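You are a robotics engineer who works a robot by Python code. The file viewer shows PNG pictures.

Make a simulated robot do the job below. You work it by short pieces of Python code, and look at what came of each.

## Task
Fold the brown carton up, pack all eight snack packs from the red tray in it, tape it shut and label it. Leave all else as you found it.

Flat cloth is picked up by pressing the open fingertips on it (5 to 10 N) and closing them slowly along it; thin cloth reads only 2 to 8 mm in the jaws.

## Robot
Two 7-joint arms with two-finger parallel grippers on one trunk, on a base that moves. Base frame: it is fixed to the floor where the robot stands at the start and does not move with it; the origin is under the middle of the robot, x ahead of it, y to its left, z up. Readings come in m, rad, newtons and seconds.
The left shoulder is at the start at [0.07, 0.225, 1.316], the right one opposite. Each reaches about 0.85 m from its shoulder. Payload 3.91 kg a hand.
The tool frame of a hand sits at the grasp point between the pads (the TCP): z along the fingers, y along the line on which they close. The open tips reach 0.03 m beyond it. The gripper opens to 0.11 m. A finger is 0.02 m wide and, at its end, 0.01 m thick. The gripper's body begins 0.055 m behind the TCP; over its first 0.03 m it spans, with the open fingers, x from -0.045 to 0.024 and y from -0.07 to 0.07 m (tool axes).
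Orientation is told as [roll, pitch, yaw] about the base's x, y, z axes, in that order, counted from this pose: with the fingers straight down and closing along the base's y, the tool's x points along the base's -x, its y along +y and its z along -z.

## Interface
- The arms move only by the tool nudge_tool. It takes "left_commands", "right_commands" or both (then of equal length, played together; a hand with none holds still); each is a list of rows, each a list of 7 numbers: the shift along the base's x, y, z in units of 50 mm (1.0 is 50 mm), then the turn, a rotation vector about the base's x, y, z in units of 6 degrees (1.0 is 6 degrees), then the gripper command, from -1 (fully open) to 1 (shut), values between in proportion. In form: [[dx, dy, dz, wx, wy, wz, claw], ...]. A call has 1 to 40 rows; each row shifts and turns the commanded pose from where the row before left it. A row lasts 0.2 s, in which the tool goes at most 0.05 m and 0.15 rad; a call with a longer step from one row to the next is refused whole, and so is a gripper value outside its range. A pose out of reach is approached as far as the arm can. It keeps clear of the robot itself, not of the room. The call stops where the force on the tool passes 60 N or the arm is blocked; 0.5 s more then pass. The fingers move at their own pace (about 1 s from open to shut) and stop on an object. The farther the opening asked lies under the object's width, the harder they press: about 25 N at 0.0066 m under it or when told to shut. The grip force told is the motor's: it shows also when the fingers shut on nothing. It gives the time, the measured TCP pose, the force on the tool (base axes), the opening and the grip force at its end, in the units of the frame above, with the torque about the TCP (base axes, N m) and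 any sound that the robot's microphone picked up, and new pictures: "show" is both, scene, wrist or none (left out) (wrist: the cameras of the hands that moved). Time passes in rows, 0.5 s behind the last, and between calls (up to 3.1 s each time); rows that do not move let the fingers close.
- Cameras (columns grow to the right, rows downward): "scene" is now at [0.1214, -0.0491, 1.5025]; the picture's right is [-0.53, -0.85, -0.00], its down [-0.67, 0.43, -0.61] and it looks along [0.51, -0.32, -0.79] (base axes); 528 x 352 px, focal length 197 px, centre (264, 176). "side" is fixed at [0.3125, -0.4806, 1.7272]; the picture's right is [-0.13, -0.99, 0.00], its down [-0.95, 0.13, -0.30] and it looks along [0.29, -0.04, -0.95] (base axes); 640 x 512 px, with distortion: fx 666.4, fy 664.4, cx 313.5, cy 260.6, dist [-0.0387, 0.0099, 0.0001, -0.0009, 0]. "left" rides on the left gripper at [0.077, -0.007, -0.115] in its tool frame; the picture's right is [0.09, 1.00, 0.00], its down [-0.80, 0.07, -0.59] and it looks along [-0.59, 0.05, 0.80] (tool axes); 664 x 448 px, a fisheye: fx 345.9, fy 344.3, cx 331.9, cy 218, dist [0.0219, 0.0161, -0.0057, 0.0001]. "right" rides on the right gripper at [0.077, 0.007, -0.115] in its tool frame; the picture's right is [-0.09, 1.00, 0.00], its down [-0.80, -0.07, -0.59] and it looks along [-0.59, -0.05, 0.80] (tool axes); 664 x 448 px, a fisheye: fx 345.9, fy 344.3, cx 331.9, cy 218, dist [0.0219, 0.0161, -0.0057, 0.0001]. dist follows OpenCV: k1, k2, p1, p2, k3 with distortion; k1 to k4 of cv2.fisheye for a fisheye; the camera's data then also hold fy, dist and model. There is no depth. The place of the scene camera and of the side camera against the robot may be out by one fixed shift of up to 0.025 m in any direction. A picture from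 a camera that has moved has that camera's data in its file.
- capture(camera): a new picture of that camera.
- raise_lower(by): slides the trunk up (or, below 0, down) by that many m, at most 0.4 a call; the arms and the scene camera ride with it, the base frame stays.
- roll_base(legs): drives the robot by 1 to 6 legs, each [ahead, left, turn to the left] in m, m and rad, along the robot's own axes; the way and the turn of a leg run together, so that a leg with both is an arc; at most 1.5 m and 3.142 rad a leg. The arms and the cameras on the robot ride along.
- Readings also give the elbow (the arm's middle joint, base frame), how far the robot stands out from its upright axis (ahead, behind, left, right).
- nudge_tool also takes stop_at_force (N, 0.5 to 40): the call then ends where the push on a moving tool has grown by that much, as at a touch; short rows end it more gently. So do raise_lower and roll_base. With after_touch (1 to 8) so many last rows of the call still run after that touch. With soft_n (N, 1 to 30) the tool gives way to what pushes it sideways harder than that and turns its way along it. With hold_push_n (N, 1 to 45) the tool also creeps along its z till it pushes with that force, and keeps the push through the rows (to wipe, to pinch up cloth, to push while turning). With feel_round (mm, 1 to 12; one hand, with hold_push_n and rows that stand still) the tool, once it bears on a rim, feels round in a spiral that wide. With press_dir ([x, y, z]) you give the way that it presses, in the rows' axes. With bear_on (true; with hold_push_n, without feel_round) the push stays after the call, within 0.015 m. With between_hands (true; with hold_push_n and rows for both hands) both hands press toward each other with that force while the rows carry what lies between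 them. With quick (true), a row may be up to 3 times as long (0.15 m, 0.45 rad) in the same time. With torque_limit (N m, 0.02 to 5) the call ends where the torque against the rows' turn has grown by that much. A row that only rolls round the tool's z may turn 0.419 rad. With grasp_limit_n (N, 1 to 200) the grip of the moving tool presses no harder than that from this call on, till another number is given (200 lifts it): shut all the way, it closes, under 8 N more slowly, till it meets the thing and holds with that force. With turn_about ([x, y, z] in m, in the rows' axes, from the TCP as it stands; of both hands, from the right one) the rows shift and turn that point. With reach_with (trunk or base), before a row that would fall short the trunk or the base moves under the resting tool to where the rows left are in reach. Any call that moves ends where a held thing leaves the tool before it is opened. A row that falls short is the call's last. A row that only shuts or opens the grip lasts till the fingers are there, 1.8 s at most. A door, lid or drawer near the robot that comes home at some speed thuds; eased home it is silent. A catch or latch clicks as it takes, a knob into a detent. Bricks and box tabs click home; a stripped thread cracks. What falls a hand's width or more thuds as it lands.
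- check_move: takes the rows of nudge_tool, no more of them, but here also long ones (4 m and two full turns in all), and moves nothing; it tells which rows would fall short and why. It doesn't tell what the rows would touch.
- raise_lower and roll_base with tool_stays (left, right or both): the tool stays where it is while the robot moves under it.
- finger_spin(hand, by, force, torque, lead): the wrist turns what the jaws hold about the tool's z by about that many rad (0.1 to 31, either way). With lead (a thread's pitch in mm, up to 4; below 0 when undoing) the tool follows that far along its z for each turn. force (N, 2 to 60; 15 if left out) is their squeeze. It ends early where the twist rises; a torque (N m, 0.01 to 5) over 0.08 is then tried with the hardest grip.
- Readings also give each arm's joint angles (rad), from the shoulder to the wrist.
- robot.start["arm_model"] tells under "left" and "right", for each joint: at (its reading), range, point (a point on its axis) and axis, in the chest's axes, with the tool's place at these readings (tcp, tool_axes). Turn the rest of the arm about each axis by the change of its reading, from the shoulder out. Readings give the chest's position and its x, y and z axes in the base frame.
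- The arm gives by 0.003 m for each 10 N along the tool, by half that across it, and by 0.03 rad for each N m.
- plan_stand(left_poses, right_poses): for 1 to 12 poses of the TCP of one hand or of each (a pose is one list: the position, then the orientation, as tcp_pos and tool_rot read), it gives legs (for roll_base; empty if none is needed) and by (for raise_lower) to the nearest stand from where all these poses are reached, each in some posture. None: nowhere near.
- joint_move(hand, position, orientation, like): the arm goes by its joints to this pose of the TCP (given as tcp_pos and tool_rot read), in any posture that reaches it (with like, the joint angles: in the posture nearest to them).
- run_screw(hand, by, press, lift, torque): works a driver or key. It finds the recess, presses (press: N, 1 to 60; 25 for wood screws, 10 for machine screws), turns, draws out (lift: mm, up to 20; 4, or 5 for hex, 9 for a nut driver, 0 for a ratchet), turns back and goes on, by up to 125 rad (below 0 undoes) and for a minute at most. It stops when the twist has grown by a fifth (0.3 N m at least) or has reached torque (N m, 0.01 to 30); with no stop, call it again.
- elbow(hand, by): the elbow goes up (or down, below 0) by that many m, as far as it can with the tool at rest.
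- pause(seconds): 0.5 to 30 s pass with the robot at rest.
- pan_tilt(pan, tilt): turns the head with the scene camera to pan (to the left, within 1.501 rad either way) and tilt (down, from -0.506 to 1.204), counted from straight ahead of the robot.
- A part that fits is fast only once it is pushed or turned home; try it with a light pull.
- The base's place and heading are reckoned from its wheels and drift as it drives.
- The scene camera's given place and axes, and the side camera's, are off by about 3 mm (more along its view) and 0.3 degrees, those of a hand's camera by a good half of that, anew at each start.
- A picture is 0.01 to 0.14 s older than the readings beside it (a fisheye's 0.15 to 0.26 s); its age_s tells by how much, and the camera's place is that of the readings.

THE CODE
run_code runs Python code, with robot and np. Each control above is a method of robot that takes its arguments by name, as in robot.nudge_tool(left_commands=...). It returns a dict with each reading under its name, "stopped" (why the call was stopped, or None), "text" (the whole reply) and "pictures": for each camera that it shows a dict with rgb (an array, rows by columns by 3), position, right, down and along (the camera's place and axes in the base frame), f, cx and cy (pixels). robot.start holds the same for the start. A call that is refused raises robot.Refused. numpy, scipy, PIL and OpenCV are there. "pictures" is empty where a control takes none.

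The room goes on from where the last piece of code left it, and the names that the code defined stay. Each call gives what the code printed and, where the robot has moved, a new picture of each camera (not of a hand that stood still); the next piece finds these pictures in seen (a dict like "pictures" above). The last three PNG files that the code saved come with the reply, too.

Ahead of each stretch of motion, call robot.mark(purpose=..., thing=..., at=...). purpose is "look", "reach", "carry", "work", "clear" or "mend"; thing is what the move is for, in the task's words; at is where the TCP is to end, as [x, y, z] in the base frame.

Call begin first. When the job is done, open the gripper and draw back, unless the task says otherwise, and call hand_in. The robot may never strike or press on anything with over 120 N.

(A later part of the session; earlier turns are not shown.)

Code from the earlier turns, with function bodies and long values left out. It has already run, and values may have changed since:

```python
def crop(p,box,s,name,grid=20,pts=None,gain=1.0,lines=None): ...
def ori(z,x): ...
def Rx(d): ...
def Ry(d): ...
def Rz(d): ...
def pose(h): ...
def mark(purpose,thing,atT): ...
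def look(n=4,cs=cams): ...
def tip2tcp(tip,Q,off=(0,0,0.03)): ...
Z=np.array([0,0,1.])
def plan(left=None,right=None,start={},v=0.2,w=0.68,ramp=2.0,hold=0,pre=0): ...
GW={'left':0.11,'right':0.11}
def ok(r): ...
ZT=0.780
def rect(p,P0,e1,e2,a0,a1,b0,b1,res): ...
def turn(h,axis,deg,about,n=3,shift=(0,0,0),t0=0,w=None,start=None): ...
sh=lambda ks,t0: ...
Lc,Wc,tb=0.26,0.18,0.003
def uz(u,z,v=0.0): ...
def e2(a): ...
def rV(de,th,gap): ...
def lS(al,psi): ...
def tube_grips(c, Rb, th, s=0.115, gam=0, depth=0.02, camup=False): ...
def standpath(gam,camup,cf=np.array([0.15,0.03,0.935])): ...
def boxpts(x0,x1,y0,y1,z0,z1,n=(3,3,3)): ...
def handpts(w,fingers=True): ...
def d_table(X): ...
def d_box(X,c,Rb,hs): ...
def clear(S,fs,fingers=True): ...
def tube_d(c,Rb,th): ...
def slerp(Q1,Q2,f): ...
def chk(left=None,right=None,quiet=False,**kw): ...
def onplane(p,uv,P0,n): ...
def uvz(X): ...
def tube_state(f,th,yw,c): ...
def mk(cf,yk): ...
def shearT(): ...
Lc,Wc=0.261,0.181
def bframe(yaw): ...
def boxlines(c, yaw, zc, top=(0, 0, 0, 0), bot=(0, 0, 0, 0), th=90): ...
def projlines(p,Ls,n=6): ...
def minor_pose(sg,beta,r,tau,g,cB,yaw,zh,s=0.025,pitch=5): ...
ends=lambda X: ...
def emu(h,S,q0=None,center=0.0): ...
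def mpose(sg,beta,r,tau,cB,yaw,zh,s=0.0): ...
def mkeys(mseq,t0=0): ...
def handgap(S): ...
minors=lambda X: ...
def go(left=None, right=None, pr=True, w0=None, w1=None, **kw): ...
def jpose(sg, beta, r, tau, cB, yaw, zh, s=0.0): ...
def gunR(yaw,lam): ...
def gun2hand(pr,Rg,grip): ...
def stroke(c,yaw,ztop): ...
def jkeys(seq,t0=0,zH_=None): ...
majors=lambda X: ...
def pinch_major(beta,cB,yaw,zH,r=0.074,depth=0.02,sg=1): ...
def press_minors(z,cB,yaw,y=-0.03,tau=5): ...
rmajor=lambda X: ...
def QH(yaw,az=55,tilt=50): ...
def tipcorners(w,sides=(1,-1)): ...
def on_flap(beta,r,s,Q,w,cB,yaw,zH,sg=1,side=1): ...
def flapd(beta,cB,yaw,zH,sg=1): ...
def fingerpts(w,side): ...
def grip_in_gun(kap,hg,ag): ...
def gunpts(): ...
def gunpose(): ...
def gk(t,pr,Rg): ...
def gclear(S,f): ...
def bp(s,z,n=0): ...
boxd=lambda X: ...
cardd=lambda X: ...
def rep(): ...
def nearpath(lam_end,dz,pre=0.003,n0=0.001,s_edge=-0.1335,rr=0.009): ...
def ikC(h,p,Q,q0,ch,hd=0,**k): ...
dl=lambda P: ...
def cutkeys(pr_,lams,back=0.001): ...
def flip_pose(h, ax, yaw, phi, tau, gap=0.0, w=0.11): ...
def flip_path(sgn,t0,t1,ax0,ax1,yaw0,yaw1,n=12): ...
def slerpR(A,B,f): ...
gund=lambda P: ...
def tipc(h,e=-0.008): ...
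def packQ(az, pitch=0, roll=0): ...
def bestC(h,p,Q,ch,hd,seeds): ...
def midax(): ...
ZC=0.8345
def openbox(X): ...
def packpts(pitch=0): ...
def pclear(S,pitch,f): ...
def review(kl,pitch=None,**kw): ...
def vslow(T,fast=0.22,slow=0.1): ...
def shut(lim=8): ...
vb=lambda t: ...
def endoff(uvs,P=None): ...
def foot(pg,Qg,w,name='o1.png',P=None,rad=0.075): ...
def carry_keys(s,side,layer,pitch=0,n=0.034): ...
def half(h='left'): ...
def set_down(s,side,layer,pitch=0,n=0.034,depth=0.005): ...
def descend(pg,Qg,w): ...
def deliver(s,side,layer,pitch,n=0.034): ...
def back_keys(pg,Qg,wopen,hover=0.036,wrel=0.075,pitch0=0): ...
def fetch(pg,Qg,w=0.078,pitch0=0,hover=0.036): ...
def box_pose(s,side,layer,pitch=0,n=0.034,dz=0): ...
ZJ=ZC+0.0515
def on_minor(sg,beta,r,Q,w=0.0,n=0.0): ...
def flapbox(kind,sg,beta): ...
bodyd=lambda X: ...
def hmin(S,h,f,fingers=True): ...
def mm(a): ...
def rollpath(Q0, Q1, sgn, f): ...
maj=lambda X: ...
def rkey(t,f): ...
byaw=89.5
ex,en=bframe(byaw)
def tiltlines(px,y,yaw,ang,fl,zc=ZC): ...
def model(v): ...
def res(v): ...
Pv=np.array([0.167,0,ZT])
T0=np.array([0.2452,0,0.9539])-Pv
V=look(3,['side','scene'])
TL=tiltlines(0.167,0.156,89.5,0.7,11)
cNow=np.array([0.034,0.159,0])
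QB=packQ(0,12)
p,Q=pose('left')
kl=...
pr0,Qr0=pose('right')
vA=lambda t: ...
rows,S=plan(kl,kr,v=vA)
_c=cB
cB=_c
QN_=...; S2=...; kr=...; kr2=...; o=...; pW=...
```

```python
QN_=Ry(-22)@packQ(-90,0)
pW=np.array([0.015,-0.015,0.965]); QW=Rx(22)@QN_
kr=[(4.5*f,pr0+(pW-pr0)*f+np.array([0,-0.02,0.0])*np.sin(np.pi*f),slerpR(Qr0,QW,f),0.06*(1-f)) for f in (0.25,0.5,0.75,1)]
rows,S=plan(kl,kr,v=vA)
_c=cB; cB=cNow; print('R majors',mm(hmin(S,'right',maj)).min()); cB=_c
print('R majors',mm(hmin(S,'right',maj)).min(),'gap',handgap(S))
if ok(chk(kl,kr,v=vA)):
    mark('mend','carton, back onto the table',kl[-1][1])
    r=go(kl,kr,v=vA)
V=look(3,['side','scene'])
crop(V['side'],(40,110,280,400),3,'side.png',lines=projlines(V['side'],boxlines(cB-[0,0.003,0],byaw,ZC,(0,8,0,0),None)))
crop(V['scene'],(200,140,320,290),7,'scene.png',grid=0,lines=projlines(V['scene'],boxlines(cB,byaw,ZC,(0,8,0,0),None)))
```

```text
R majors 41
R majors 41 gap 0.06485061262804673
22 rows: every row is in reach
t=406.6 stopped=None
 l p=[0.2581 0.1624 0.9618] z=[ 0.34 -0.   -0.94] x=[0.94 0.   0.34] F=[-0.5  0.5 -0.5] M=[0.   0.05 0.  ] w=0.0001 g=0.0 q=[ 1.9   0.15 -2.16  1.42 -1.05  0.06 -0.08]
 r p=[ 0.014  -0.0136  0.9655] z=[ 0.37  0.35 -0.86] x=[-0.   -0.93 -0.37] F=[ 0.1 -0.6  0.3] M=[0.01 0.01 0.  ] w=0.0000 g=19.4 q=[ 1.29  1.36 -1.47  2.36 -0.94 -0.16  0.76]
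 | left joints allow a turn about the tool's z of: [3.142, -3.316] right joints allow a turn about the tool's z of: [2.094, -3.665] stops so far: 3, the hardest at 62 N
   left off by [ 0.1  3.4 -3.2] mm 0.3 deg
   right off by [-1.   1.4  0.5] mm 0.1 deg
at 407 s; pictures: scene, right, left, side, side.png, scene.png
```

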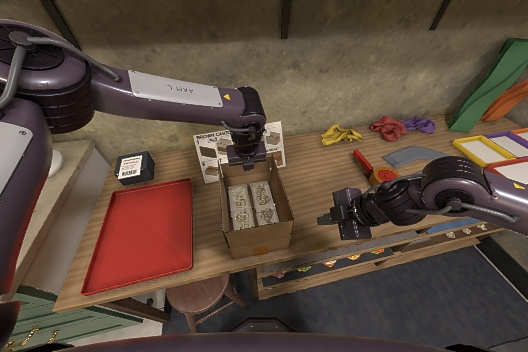

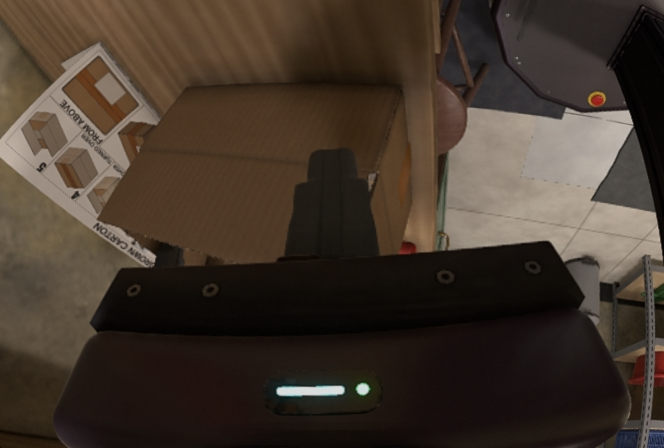

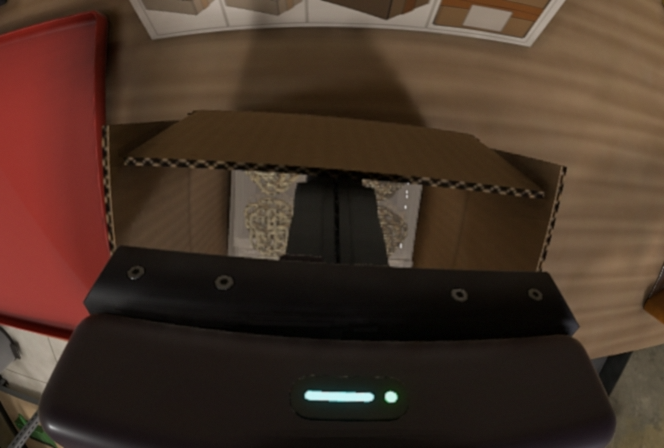

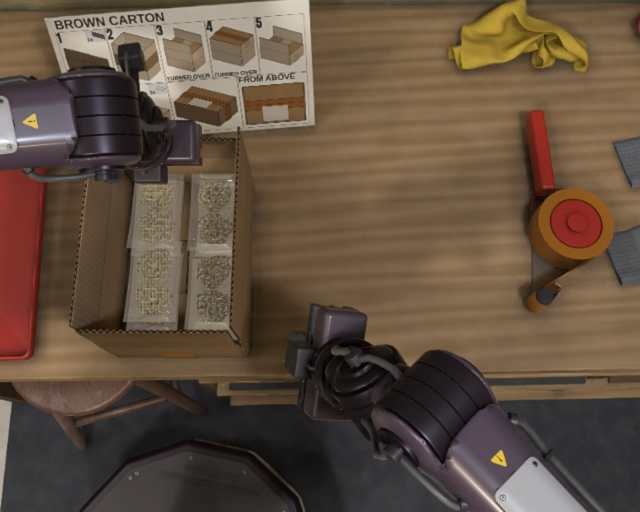

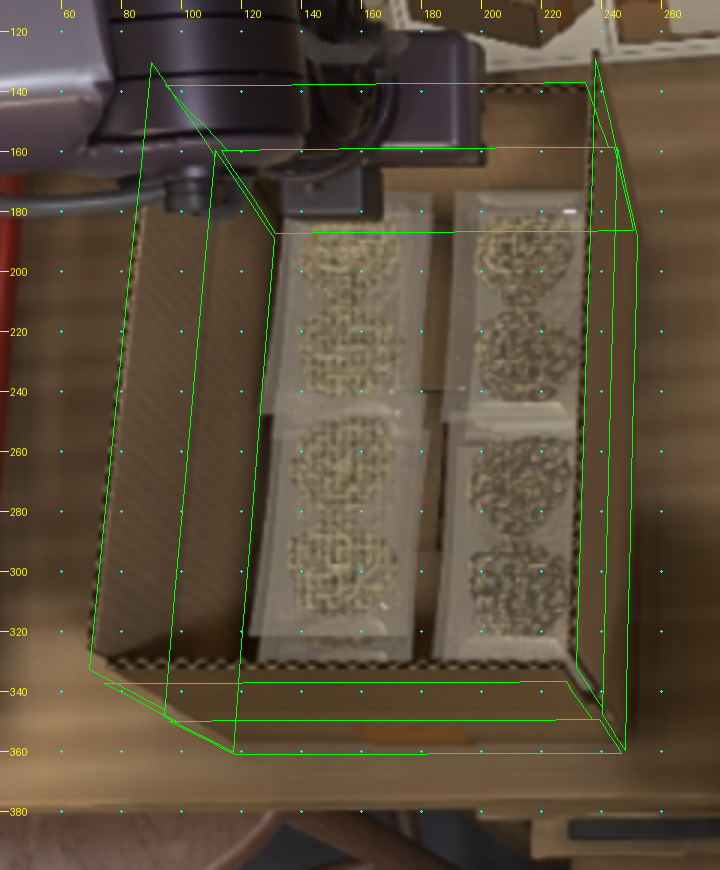

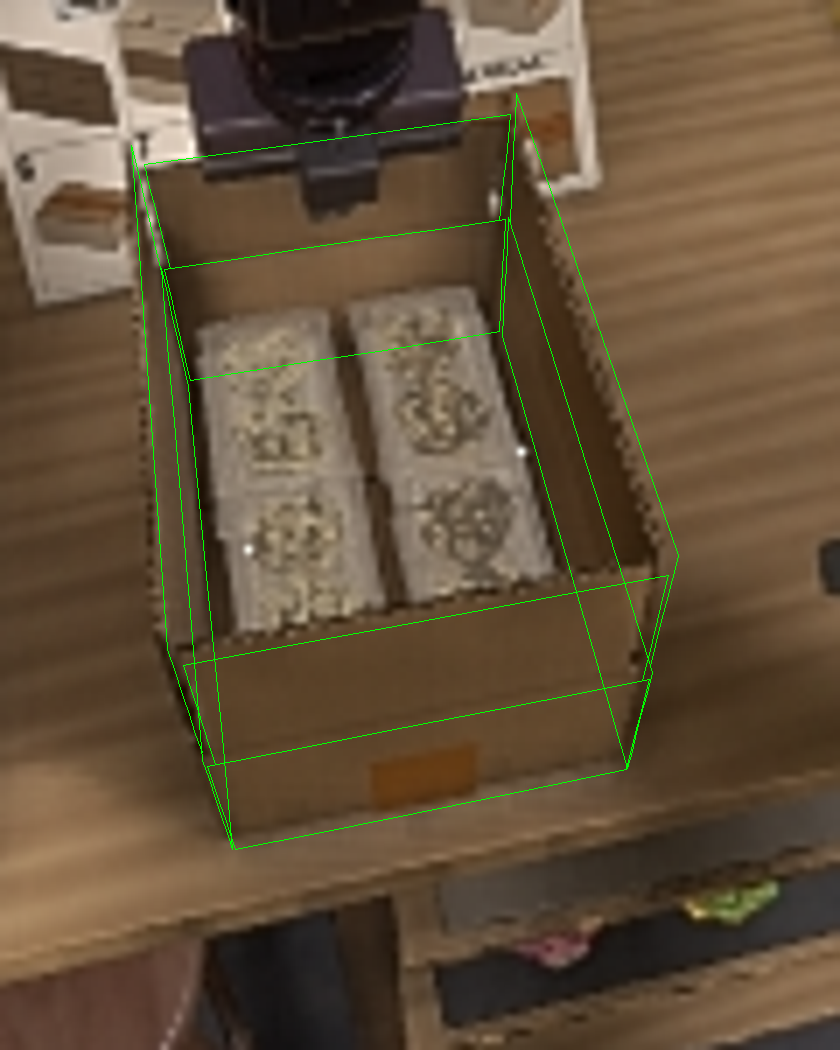

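```python
cB=np.array([0.157,0.160,0])
p,Q=pose('left')
kl=[(0.3,p+np.array([-0.012,0,0.004]),Q,0.0),(0.9,np.array([0.247,0.165,1.012]),Q,0.0),(1.3,np.array([0.272,0.168,1.026]),slerpR(Q,QB,0.5),0.0),(1.7,np.array([0.298,0.171,1.012]),QB,0.0),(2.3,on_minor(1,-4,0.072,QB,n=0.011),QB,0.0)]
pSt=on_minor(-1,0,0.036,QN_,n=0.02)
GW['right']=0.002
kr=[(0.6,np.array([-0.018,0.03,0.955]),Rx(17)@QN_,0.002),(1.4,np.array([-0.022,0.12,0.95]),Rx(7)@QN_,0.002),(2.3,pSt-ex*0.012,QN_,0.002)]
rows,S=plan(kl,kr,v=0.12)
print('L far flap',mm(hmin(S,'left',flapbox('minor',1,11)))); print('R near flap',mm(hmin(S,'right',flapbox('minor',-1,0))),'R majors',mm(hmin(S,'right',maj)).min(),'R body',mm(hmin(S,'right',bodyd)).min(),'gap',handgap(S))
if ok(chk(kl,kr,v=0.12)):
    mark('reach','top end flaps',kl[-1][1])
    r=go(kl,kr,v=0.12)
V=look(3,['side','scene'])
crop(V['side'],(40,110,280,400),3,'side.png',lines=projlines(V['side'],boxlines(cB-[0,0.003,0],byaw,ZC,(0,10,0,0),None)))
crop(V['scene'],(200,140,320,290),7,'scene.png',grid=0,lines=projlines(V['scene'],boxlines(cB,byaw,ZC,(0,10,0,0),None)))
```

```text
L far flap [-1  6 10  6 14 23 24 22 22 19 17]
R near flap [67 61 47 32 21 22 23 24 21 14  9] R majors 27 R body 39 gap 0.17396740104131034
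10 rows: every row is in reach
t=409.1 stopped=None
 l p=[0.2998 0.1688 0.9851] z=[ 0.2   0.   -0.98] x=[ 0.98 -0.01  0.2 ] F=[-0.7 -0.3 -0.6] M=[0.03 0.   0.01] w=0.0001 g=0.0 q=[ 1.89  0.08 -2.2   1.12 -1.08  0.35 -0.29]
 r p=[-0.0101  0.1821  0.9453] z=[ 0.37 -0.   -0.93] x=[-0.01 -1.   -0.  ] F=[ 0.2 -0.8  0.3] M=[-0.01  0.01  0.01] w=0.0000 g=19.5 q=[ 1.7   0.1  -1.84  2.19 -1.41 -0.4   1.9 ]
 | left joints allow a turn about the tool's z of: [2.967, -3.491] right joints allow a turn about the tool's z of: [1.047, -5.061] stops so far: 3, the hardest at 62 N
   left off by [ 1.5 -0.9 -0.7] mm 0.6 deg
   right off by [-3.1  0.6  1. ] mm 0.4 deg
at 409 s; pictures: scene, right, left, side, side.png, scene.png
```

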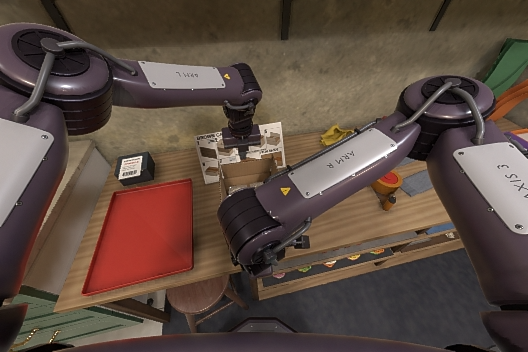

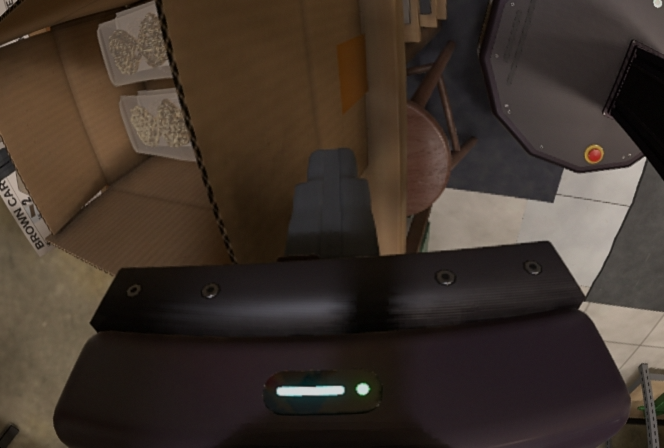

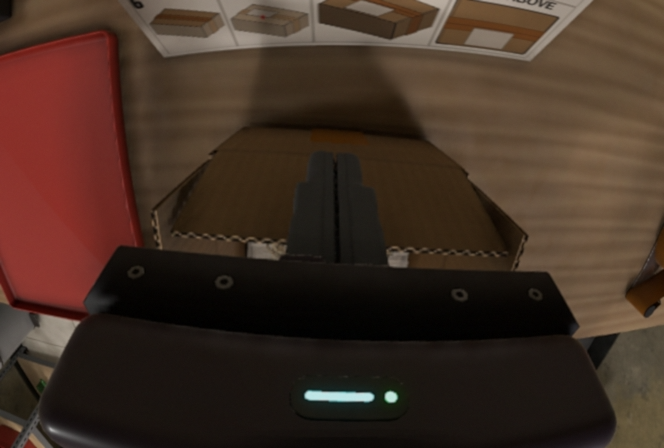

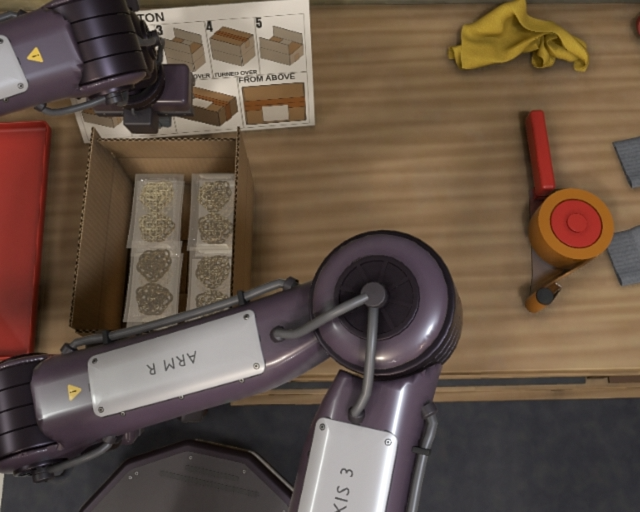

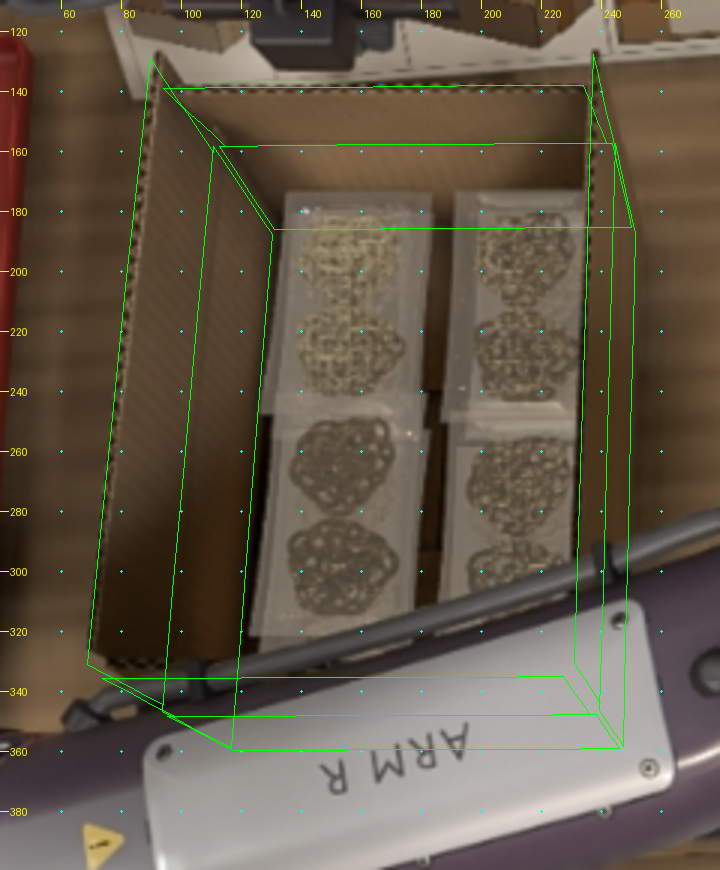

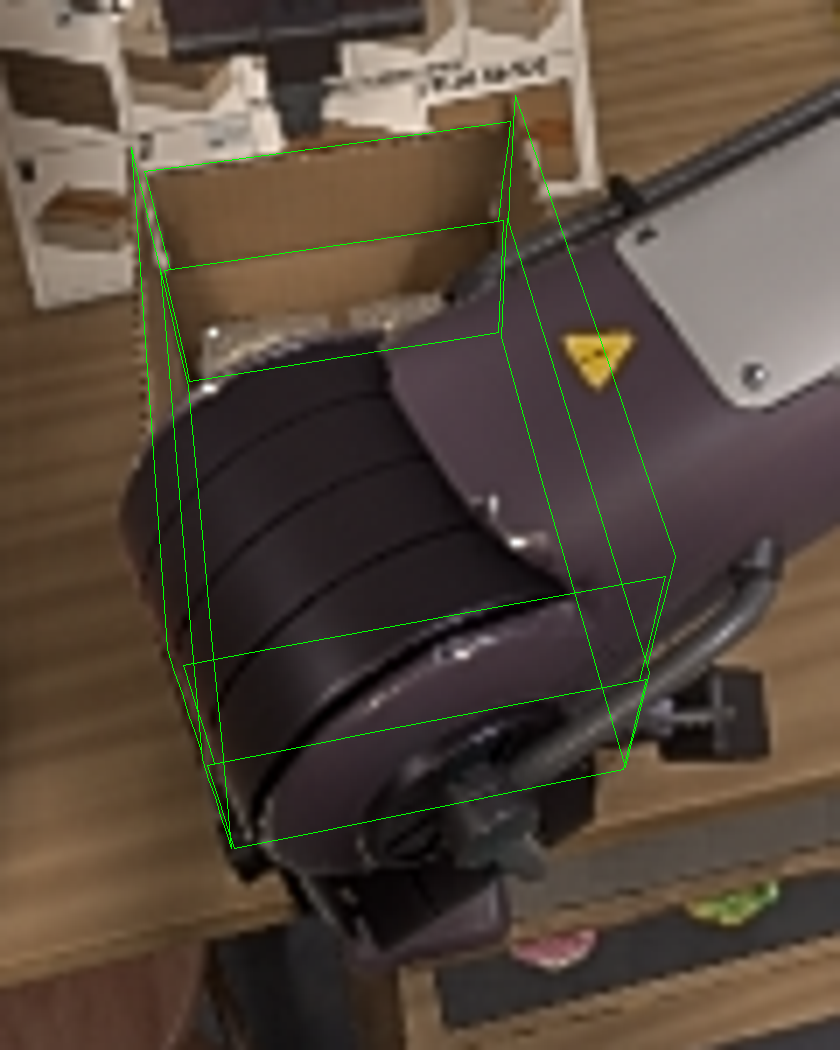

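```python
cB=np.array([0.1605,0.159,0])
pSt=on_minor(-1,1,0.036,QN_,n=0.021)
kl=[(0.6,on_minor(1,10,0.073,QB,n=0.011),QB,0.0)]+[(0.6+0.6*(i+1),on_minor(1,b,r_,QB,n=0.011),QB,0.0) for i,(b,r_) in enumerate(((30,0.071),(50,0.066),(70,0.058),(90,0.05)))]
kr=[(0.6,pSt,QN_,0.002),(3.0,None,None,None)]
st={**half('left'),**half('right')}
rows,S=plan(kl,kr,v=0.025,start=st); print('gap',handgap(S),mm(hmin(S,'left',maj)).min())
if ok(chk(kl,kr,v=0.025,start=st)):
    mark('work','fold the far top flap',kl[-1][1])
    r=go(kl,kr,v=0.025,start=st,stop_at_force=14)
V=look(2,['side','scene'])
crop(V['side'],(40,110,280,400),3,'side.png',lines=projlines(V['side'],boxlines(cB-[0,0.003,0],byaw,ZC,(0,90,0,0),None)))
```

```text
gap 0.11469191739861834 9
24 rows: every row is in reach
t=414.8 stopped=None
 l p=[0.2365 0.1681 0.919 ] z=[ 0.21  0.   -0.98] x=[ 0.98 -0.    0.21] F=[-1.   0.3  3.2] M=[ 0.    0.07 -0.01] w=0.0001 g=0.1 q=[ 1.81  0.15 -2.17  1.38 -1.03  0.13 -0.12]
 r p=[0.0094 0.1824 0.9446] z=[ 0.37  0.   -0.93] x=[ 0. -1.  0.] F=[-0.4 -0.7 -0.1] M=[0.01 0.01 0.02] w=0.0000 g=19.5 q=[ 1.85  0.07 -1.94  2.16 -1.23 -0.33  1.85]
 | left joints allow a turn about the tool's z of: [3.142, -3.316] right joints allow a turn about the tool's z of: [1.222, -4.014] stops so far: 3, the hardest at 62 N
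   left off by [-3.2 -1.2  1.8] mm 0.3 deg
   right off by [0.3 1.  0.2] mm 0.2 deg
at 415 s; pictures: scene, right, left, side, side.png
```

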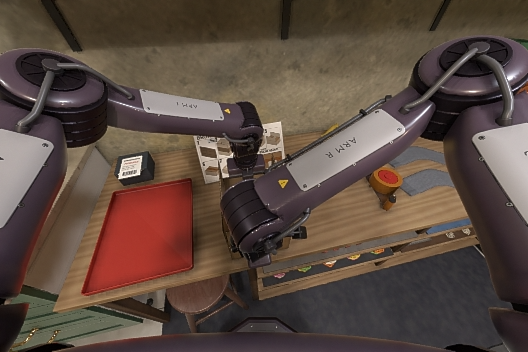

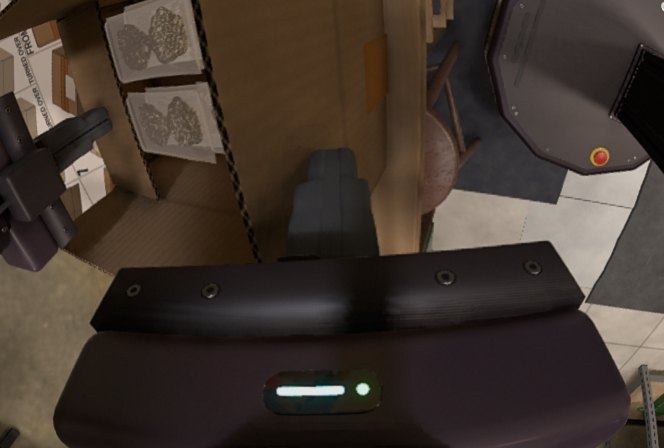

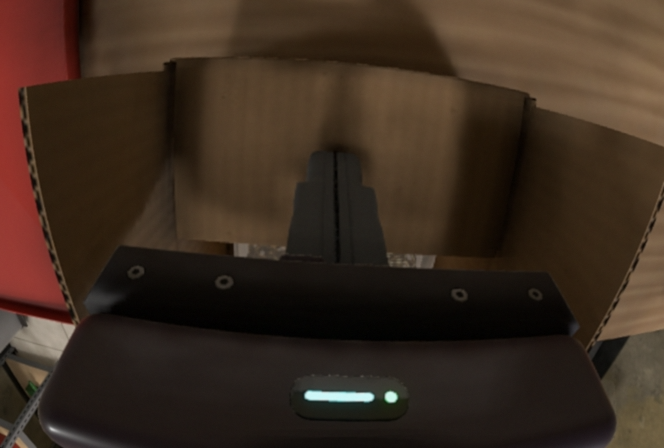

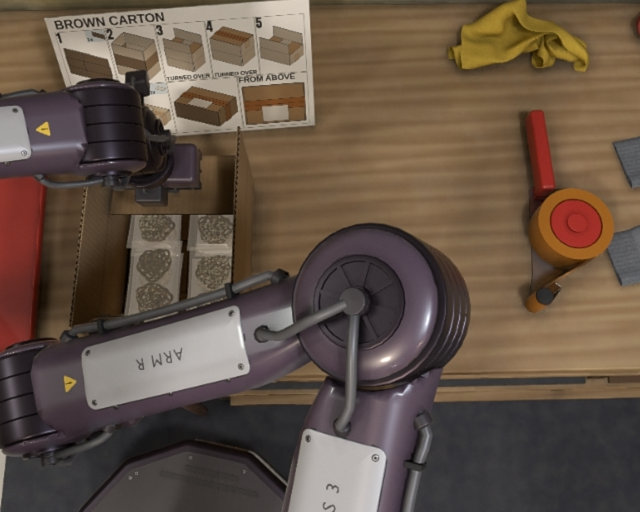

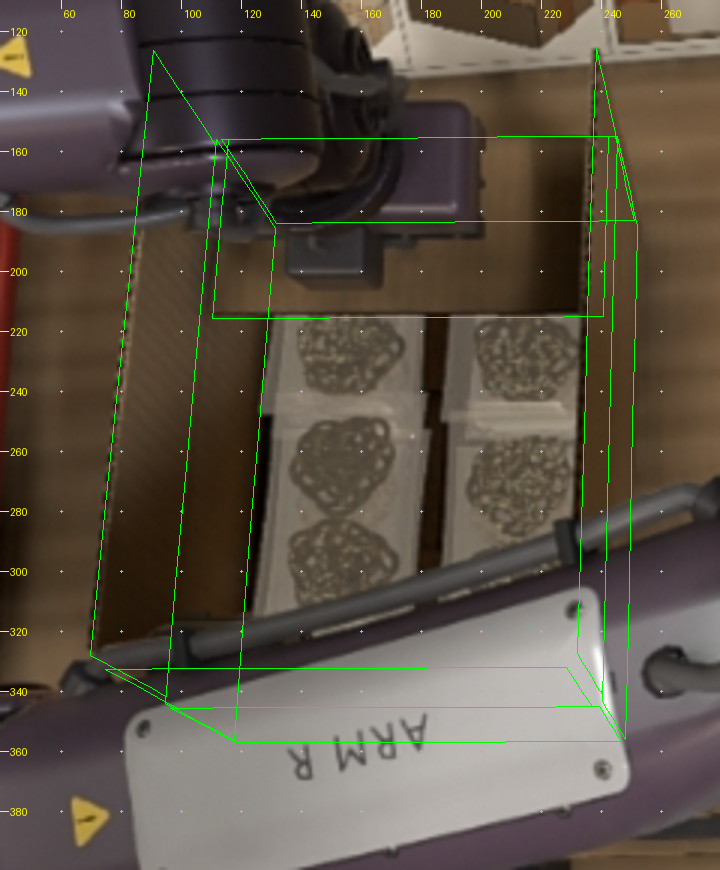

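```python
QN2=Ry(-26)@packQ(-90,0); QB2=packQ(0,6)
kr=[(0.3,on_minor(-1,-4,0.046,QN_,n=0.021),QN_,0.002),(0.8,on_minor(-1,-1,0.073,QN_,n=0.021),QN_,0.002)]+[(0.8+0.6*(i+1),on_minor(-1,b,r_,Q_,n=0.021),Q_,0.002) for i,(b,r_,Q_) in enumerate(((22,0.073,QN_),(45,0.071,QN_),(68,0.066,QN2),(90,0.06,QN2),(110,0.058,QN2)))]
pl,Ql=pose('left')
kl=[(0.4,pl-Z*0.002,Ql,0.0),(2.6,pl-Z*0.002,Ql,0.0),(3.8,on_minor(1,111,0.052,QB2,n=0.009),QB2,0.0)]
rows,S=plan(kl,kr,v=0.025); print('gap',handgap(S),mm(hmin(S,'left',maj)).min(),mm(hmin(S,'right',maj)).min(),mm(hmin(S,'right',bodyd,False)).min())
c=chk(kl,kr,v=0.025)
if ok(c):
    mark('work','fold the near top flap',kr[-1][1])
    r=go(kl,kr,v=0.025,stop_at_force=12)
    V=look(2,['side','scene'])
    crop(V['side'],(40,110,280,400),3,'side.png',lines=projlines(V['side'],boxlines(cB-[0,0.003,0],byaw,ZC,(108,108,0,0),None)))
```

```text
gap 0.05092417284339774 11 17 45
35 rows: every row is in reach
t=422.2 stopped=None
 l p=[0.2356 0.1668 0.8959] z=[ 0.11 -0.01 -0.99] x=[0.99 0.01 0.11] F=[0.7 0.4 5.1] M=[ 0.05 -0.06  0.03] w=0.0002 g=0.4 q=[ 1.75  0.13 -2.17  1.27 -1.03  0.22 -0.17]
 r p=[0.0803 0.179  0.8985] z=[ 0.45 -0.   -0.9 ] x=[-0.01 -1.    0.  ] F=[ 0.7 -0.4  3.4] M=[-0.01 -0.05 -0.02] w=0.0000 g=19.5 q=[ 1.77  0.05 -2.09  1.92 -1.05 -0.44  1.62]
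 | left joints allow a turn about the tool's z of: [3.142, -3.491] right joints allow a turn about the tool's z of: [1.571, -2.443] stops so far: 3, the hardest at 62 N
   left off by [ 3.4 -0.6 -1.3] mm 0.7 deg
   right off by [ 1.9 -1.6  1.5] mm 0.6 deg
at 422 s; pictures: scene, right, left, side, side.png
```

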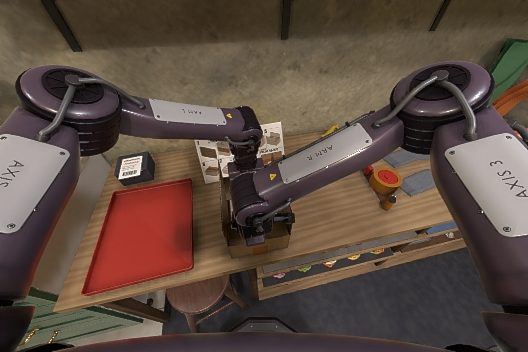

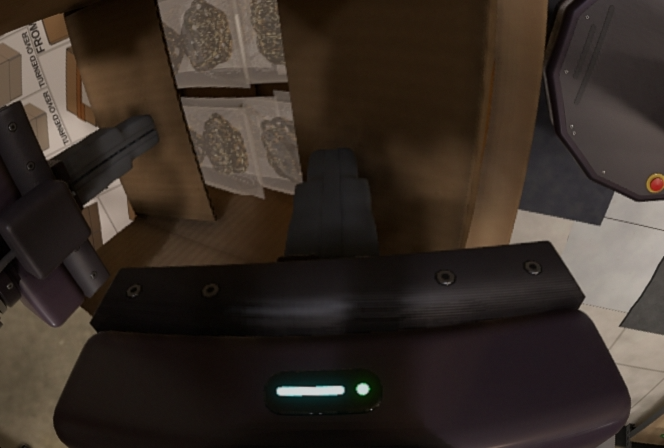

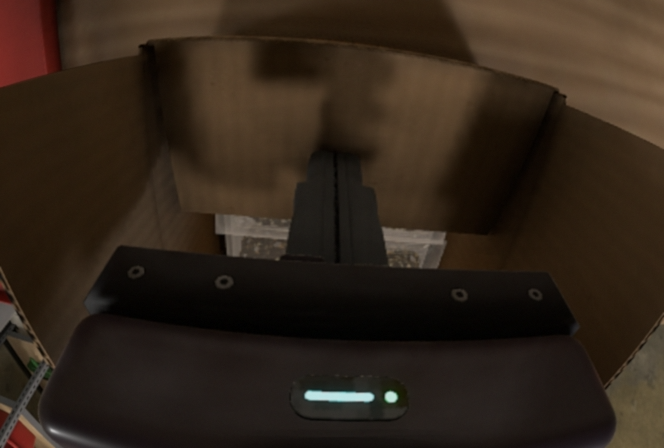

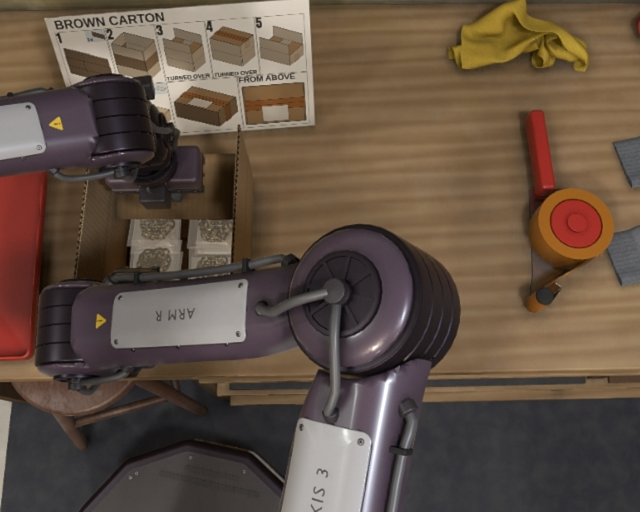

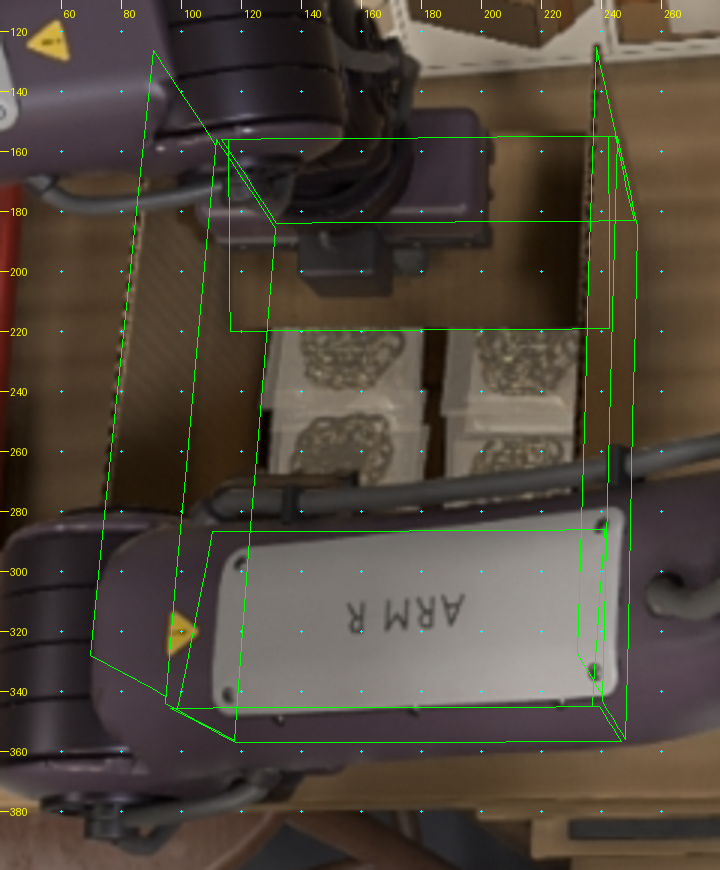

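```python
def pm_left(z,n=0.03,tau=8):
    t=np.radians(tau); Q=ori(-Z*np.cos(t)-en*np.sin(t),en*np.cos(t)-Z*np.sin(t)); return tip2tcp(bp(0,z,n),Q),Q
pl,Ql=pose('left'); p,Q=pose('right')
pP,QP=pm_left(0.955)
kl=[(0.9,pl+np.array([0.004,0,0.075]),Ql,0.0),(1.6,np.array([0.232,0.172,0.992]),slerpR(Ql,QP,0.25),0.03),(2.4,np.array([0.195,0.187,0.992]),slerpR(Ql,QP,0.7),0.08),(3.2,pP,QP,0.11)]
pJ,QJ=jpose(-1,-14,0.072,50,cB,byaw,ZJ,s=0.045)
kr=[(0.8,p+np.array([-0.005,-0.004,0.075]),Q,0.002),(1.4,np.array([0.085,0.115,1.022]),slerpR(Q,QJ,0.35),0.015),(2.1,np.array([0.135,0.03,1.022]),slerpR(Q,QJ,0.75),0.04),(2.6,np.array([0.185,0.003,1.0]),QJ,0.06),(3.2,pJ,QJ,0.06)]
rows,S=plan(kl,kr,v=0.16)
mins=lambda X:np.minimum(flapbox('minor',1,57)(X),flapbox('minor',-1,57)(X))
print('L',mm(hmin(S,'left',maj)),mm(hmin(S,'left',mins))); print('R',mm(hmin(S,'right',maj)),mm(hmin(S,'right',mins))); print('gap',handgap(S))
c=chk(kl,kr,v=0.16)
if ok(c) and hmin(S,'right',maj).min()>0.008 and hmin(S,'left',maj).min()>0.006:
    mark('reach','both top end flaps',pP)
    r=go(kl,kr,v=0.16,grasp_limit_n=200)
    V=look(2,['side','scene','left'])
    L=boxlines(cB,byaw,ZC,(58,58,0,0),None)
    crop(V['side'],(40,110,280,400),3,'side.png',lines=projlines(V['side'],boxlines(cB-[0,0.003,0],byaw,ZC,(58,58,0,0),None)))
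    crop(V['left'],(0,0,664,330),2,'left.png',grid=0,gain=1.4,lines=projlines(V['left'],[L[1],L[3]],20))
```

```text
L [11 11 20 41 53 58 54 50 45 40 36 33 32 32 35 39 44 48] [ 0  4  0  8 17 21 25 27 28 27 30 32 32 32 30 27 21 20]
R [17 24 26 44 77 66 49 32 14 11 20 27 31 34 35 32 26 19] [ 2  3  5 16 37 51 58 57 55 55 59 65 70 69 64 59 51 44]
gap 0.05717213064541382
17 rows: every row is in reach
t=426.2 stopped=None
 l p=[0.1607 0.1937 0.9868] z=[-0.   -0.14 -0.99] x=[ 0.01  0.99 -0.14] F=[ 0.6 -0.  -0.6] M=[-0.    0.01 -0.02] w=0.1097 g=0.0 q=[ 1.78  0.5  -1.82  1.7  -1.25  0.19  1.42]
 r p=[0.2019 0.0176 0.9751] z=[ 0.    0.77 -0.64] x=[-0.   -0.64 -0.77] F=[0.  0.  0.2] M=[ 0.02  0.   -0.02] w=0.0601 g=0.0 q=[ 1.63  0.65 -1.97  1.27 -0.69  0.91  0.74]
 | left joints allow a turn about the tool's z of: [4.712, -1.571] right joints allow a turn about the tool's z of: [2.793, -4.189] stops so far: 3, the hardest at 62 N
   left off by [-0.1  0.5  2.1] mm 0.3 deg
   right off by [-2.4  1.  -2.1] mm 0.5 deg
at 426 s; pictures: scene, right, left, side, side.png, left.png
```

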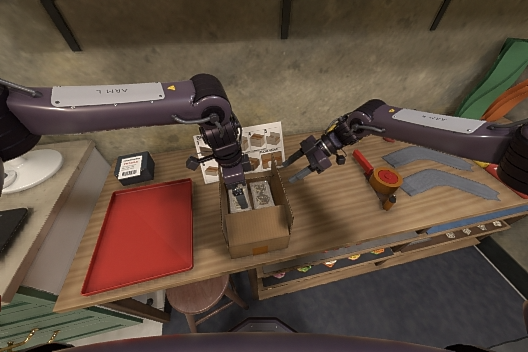

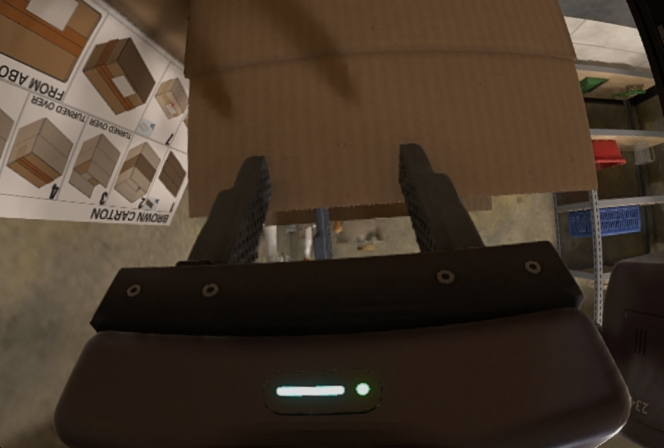

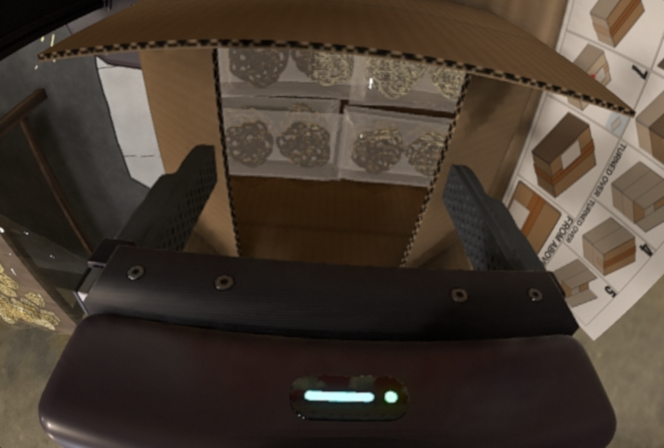

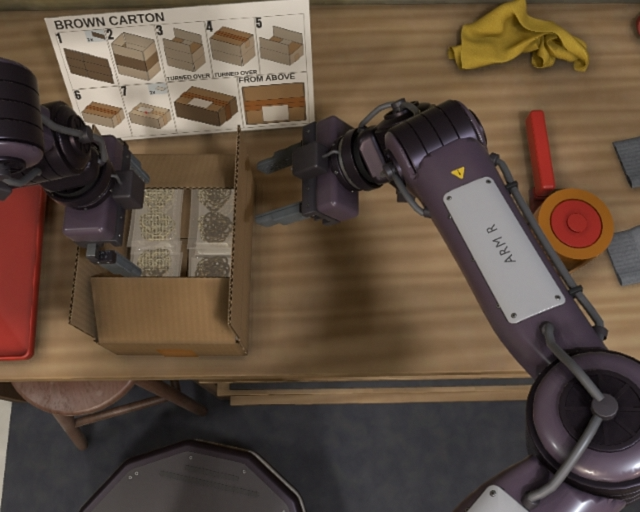

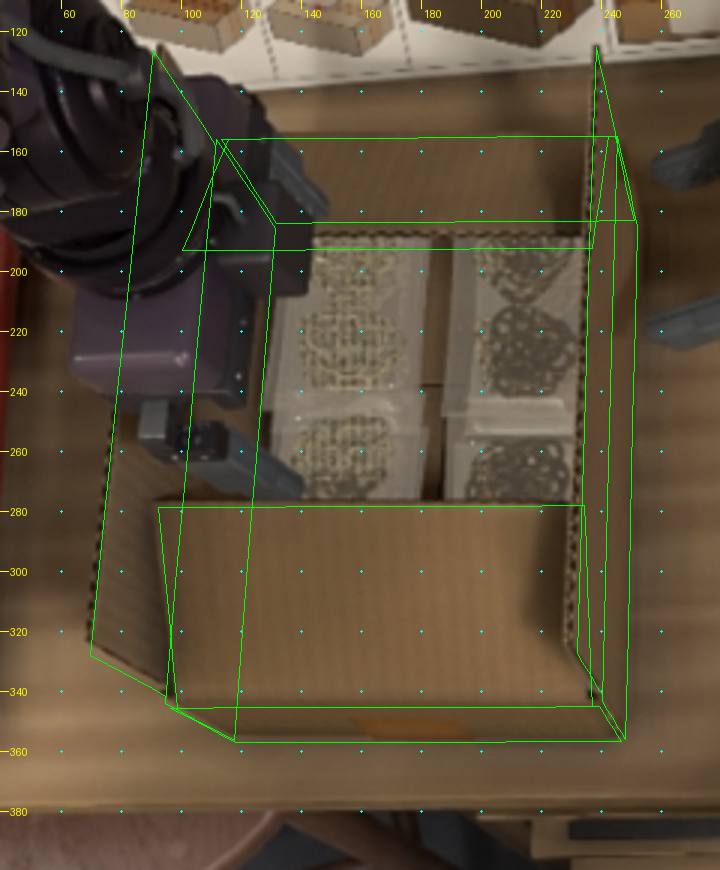

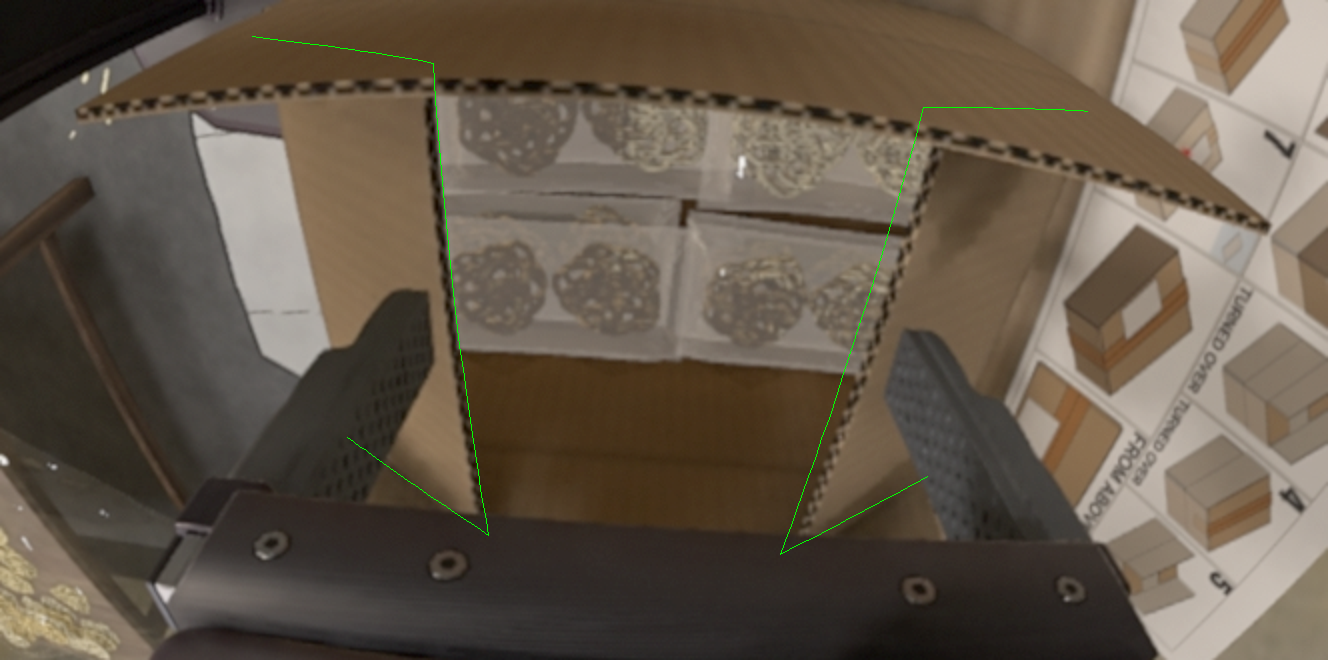

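```python
cB=np.array([0.163,0.160,0])
kl=[(0.3,pm_left(0.94)[0],QP,0.11),(1.2,pm_left(0.8835)[0],QP,0.11)]
rows,S=plan(kl,None,v=0.025); print(mm(hmin(S,'left',maj)))
mark('work','press both top end flaps level',kl[-1][1])
r=go(kl,None,v=0.025,start=half(),stop_at_force=15)
V=look(2,['side','scene','left'])
crop(V['side'],(40,110,280,400),3,'side.png',lines=projlines(V['side'],boxlines(cB-[0,0.003,0],byaw,ZC,(90,90,0,0),None)))
```

```text
[48 48 47 46 45 45 43 39 35 32 29 27 25 25 25 25 25]
t=429.7 stopped=None
 l p=[0.163  0.195  0.9145] z=[ 0.   -0.15 -0.99] x=[ 0.01  0.99 -0.15] F=[ 2.1 -1.2  3.5] M=[ 0.01 -0.1   0.01] w=0.1086 g=0.1 q=[ 1.66  0.47 -1.9   1.64 -1.13  0.09  1.38]
 r p=[0.2018 0.0177 0.9755] z=[ 0.    0.77 -0.64] x=[-0.   -0.64 -0.77] F=[-0.4  0.3  0.2] M=[0.01 0.02 0.02] w=0.0601 g=0.1 q=[ 1.64  0.65 -1.97  1.27 -0.69  0.91  0.74]
 | left joints allow a turn about the tool's z of: [4.712, -1.745] stops so far: 3, the hardest at 62 N
   left off by [-0.3  0.8  1.3] mm 0.5 deg
at 430 s; pictures: scene, left, side, side.png
```

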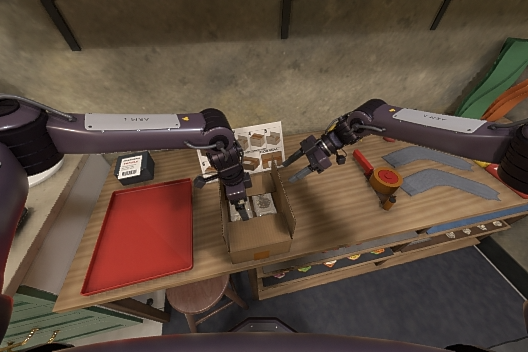

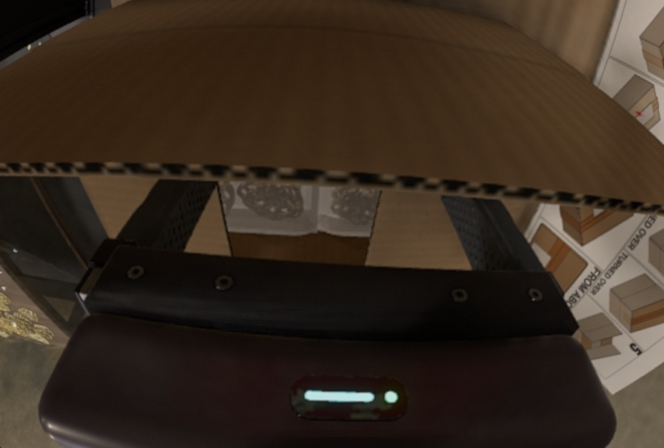

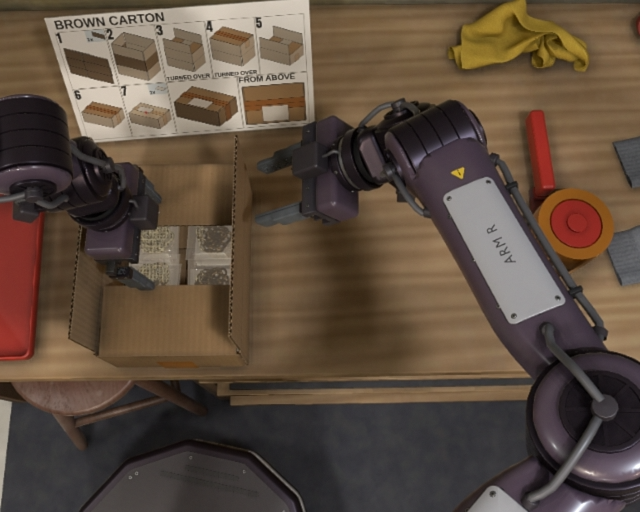

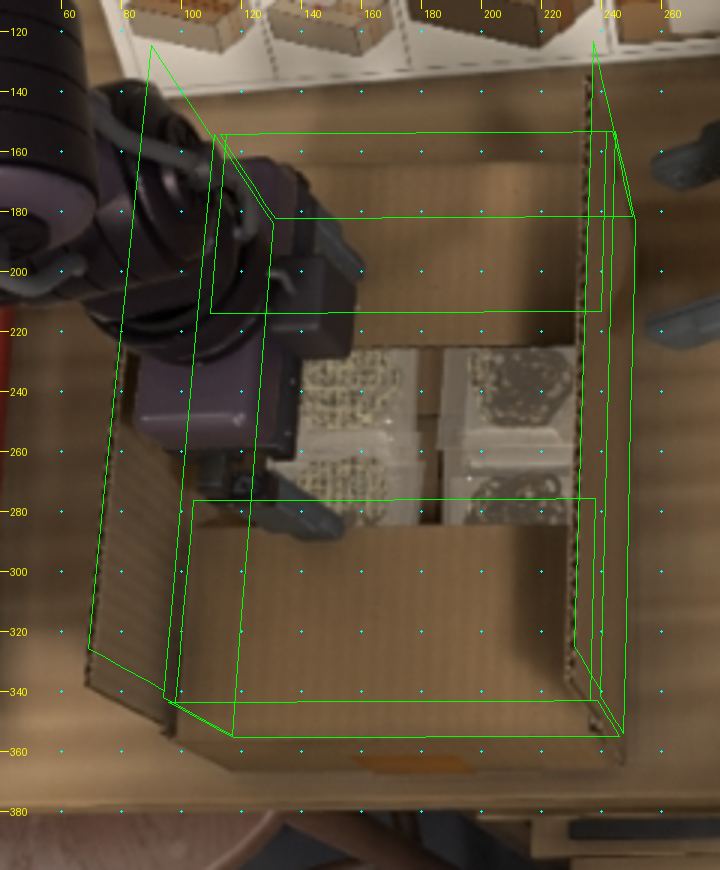

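```python
cB=np.array([0.148,0.161,0])
def on_major(sg,beta,r,s,Q,w,sides=(1,-1)):
    out=sg*en; b=np.radians(beta); f=Z*np.cos(b)-out*np.sin(b); nrm=out*np.cos(b)+Z*np.sin(b)
    X=bp(s,ZJ,sg*Wc/2)+f*r+nrm*tb
    C=tipcorners(w,sides)@Q.T; d=C@nrm; wts=np.exp(-(d-d.min())/0.003); m=(C*wts[:,None]).sum(0)/wts.sum()
    return X-m-nrm*((C-m)@nrm).min()
kr=[(0.5,on_major(-1,-2,0.075,0.04,QJ,0.06),QJ,0.06)]+[(0.5+0.5*(i+1),on_major(-1,b,r_,0.04,QJ,0.06),QJ,0.06) for i,(b,r_) in enumerate(((20,0.074),(42,0.071),(65,0.068),(88,0.066)))]
rows,S=plan(None,kr,v=0.025); pl,Ql=pose('left'); HL=pl+handpts(0.11)@Ql.T
print('gap',hmin(S,'right',lambda P:np.linalg.norm(P[:,None]-HL[None],axis=2).min(1)).min(),'body',mm(hmin(S,'right',bodyd,False)).min())
if ok(chk(None,kr,v=0.025)):
    mark('work','fold the right top flap',kr[-1][1])
    r=go(None,kr,v=0.025,start=half('right'),stop_at_force=14)
V=look(2,['side','scene'])
crop(V['side'],(40,110,280,400),3,'side.png',lines=projlines(V['side'],boxlines(cB-[0,0.003,0],byaw,ZC,(90,90,88,0),None)))
```

```text
gap 0.03524889904917773 body 52
29 rows: every row is in reach
t=435.9 stopped=None
 l p=[0.162  0.1957 0.9127] z=[-0.   -0.14 -0.99] x=[ 0.01  0.99 -0.14] F=[1.7 0.4 3. ] M=[ 0.06 -0.01 -0.03] w=0.1090 g=0.1 q=[ 1.66  0.47 -1.9   1.64 -1.13  0.09  1.38]
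 r p=[0.1868 0.1198 0.9185] z=[ 0.    0.77 -0.64] x=[-0.   -0.64 -0.77] F=[-2.2 -2.   6.6] M=[0.04 0.07 0.04] w=0.0598 g=0.1 q=[ 1.48  0.52 -1.91  1.34 -0.56  0.69  0.86]
 | right joints allow a turn about the tool's z of: [2.618, -4.363] stops so far: 3, the hardest at 62 N
   right off by [-0.9  1.1  1. ] mm 0.6 deg
at 436 s; pictures: scene, right, side, side.png
```

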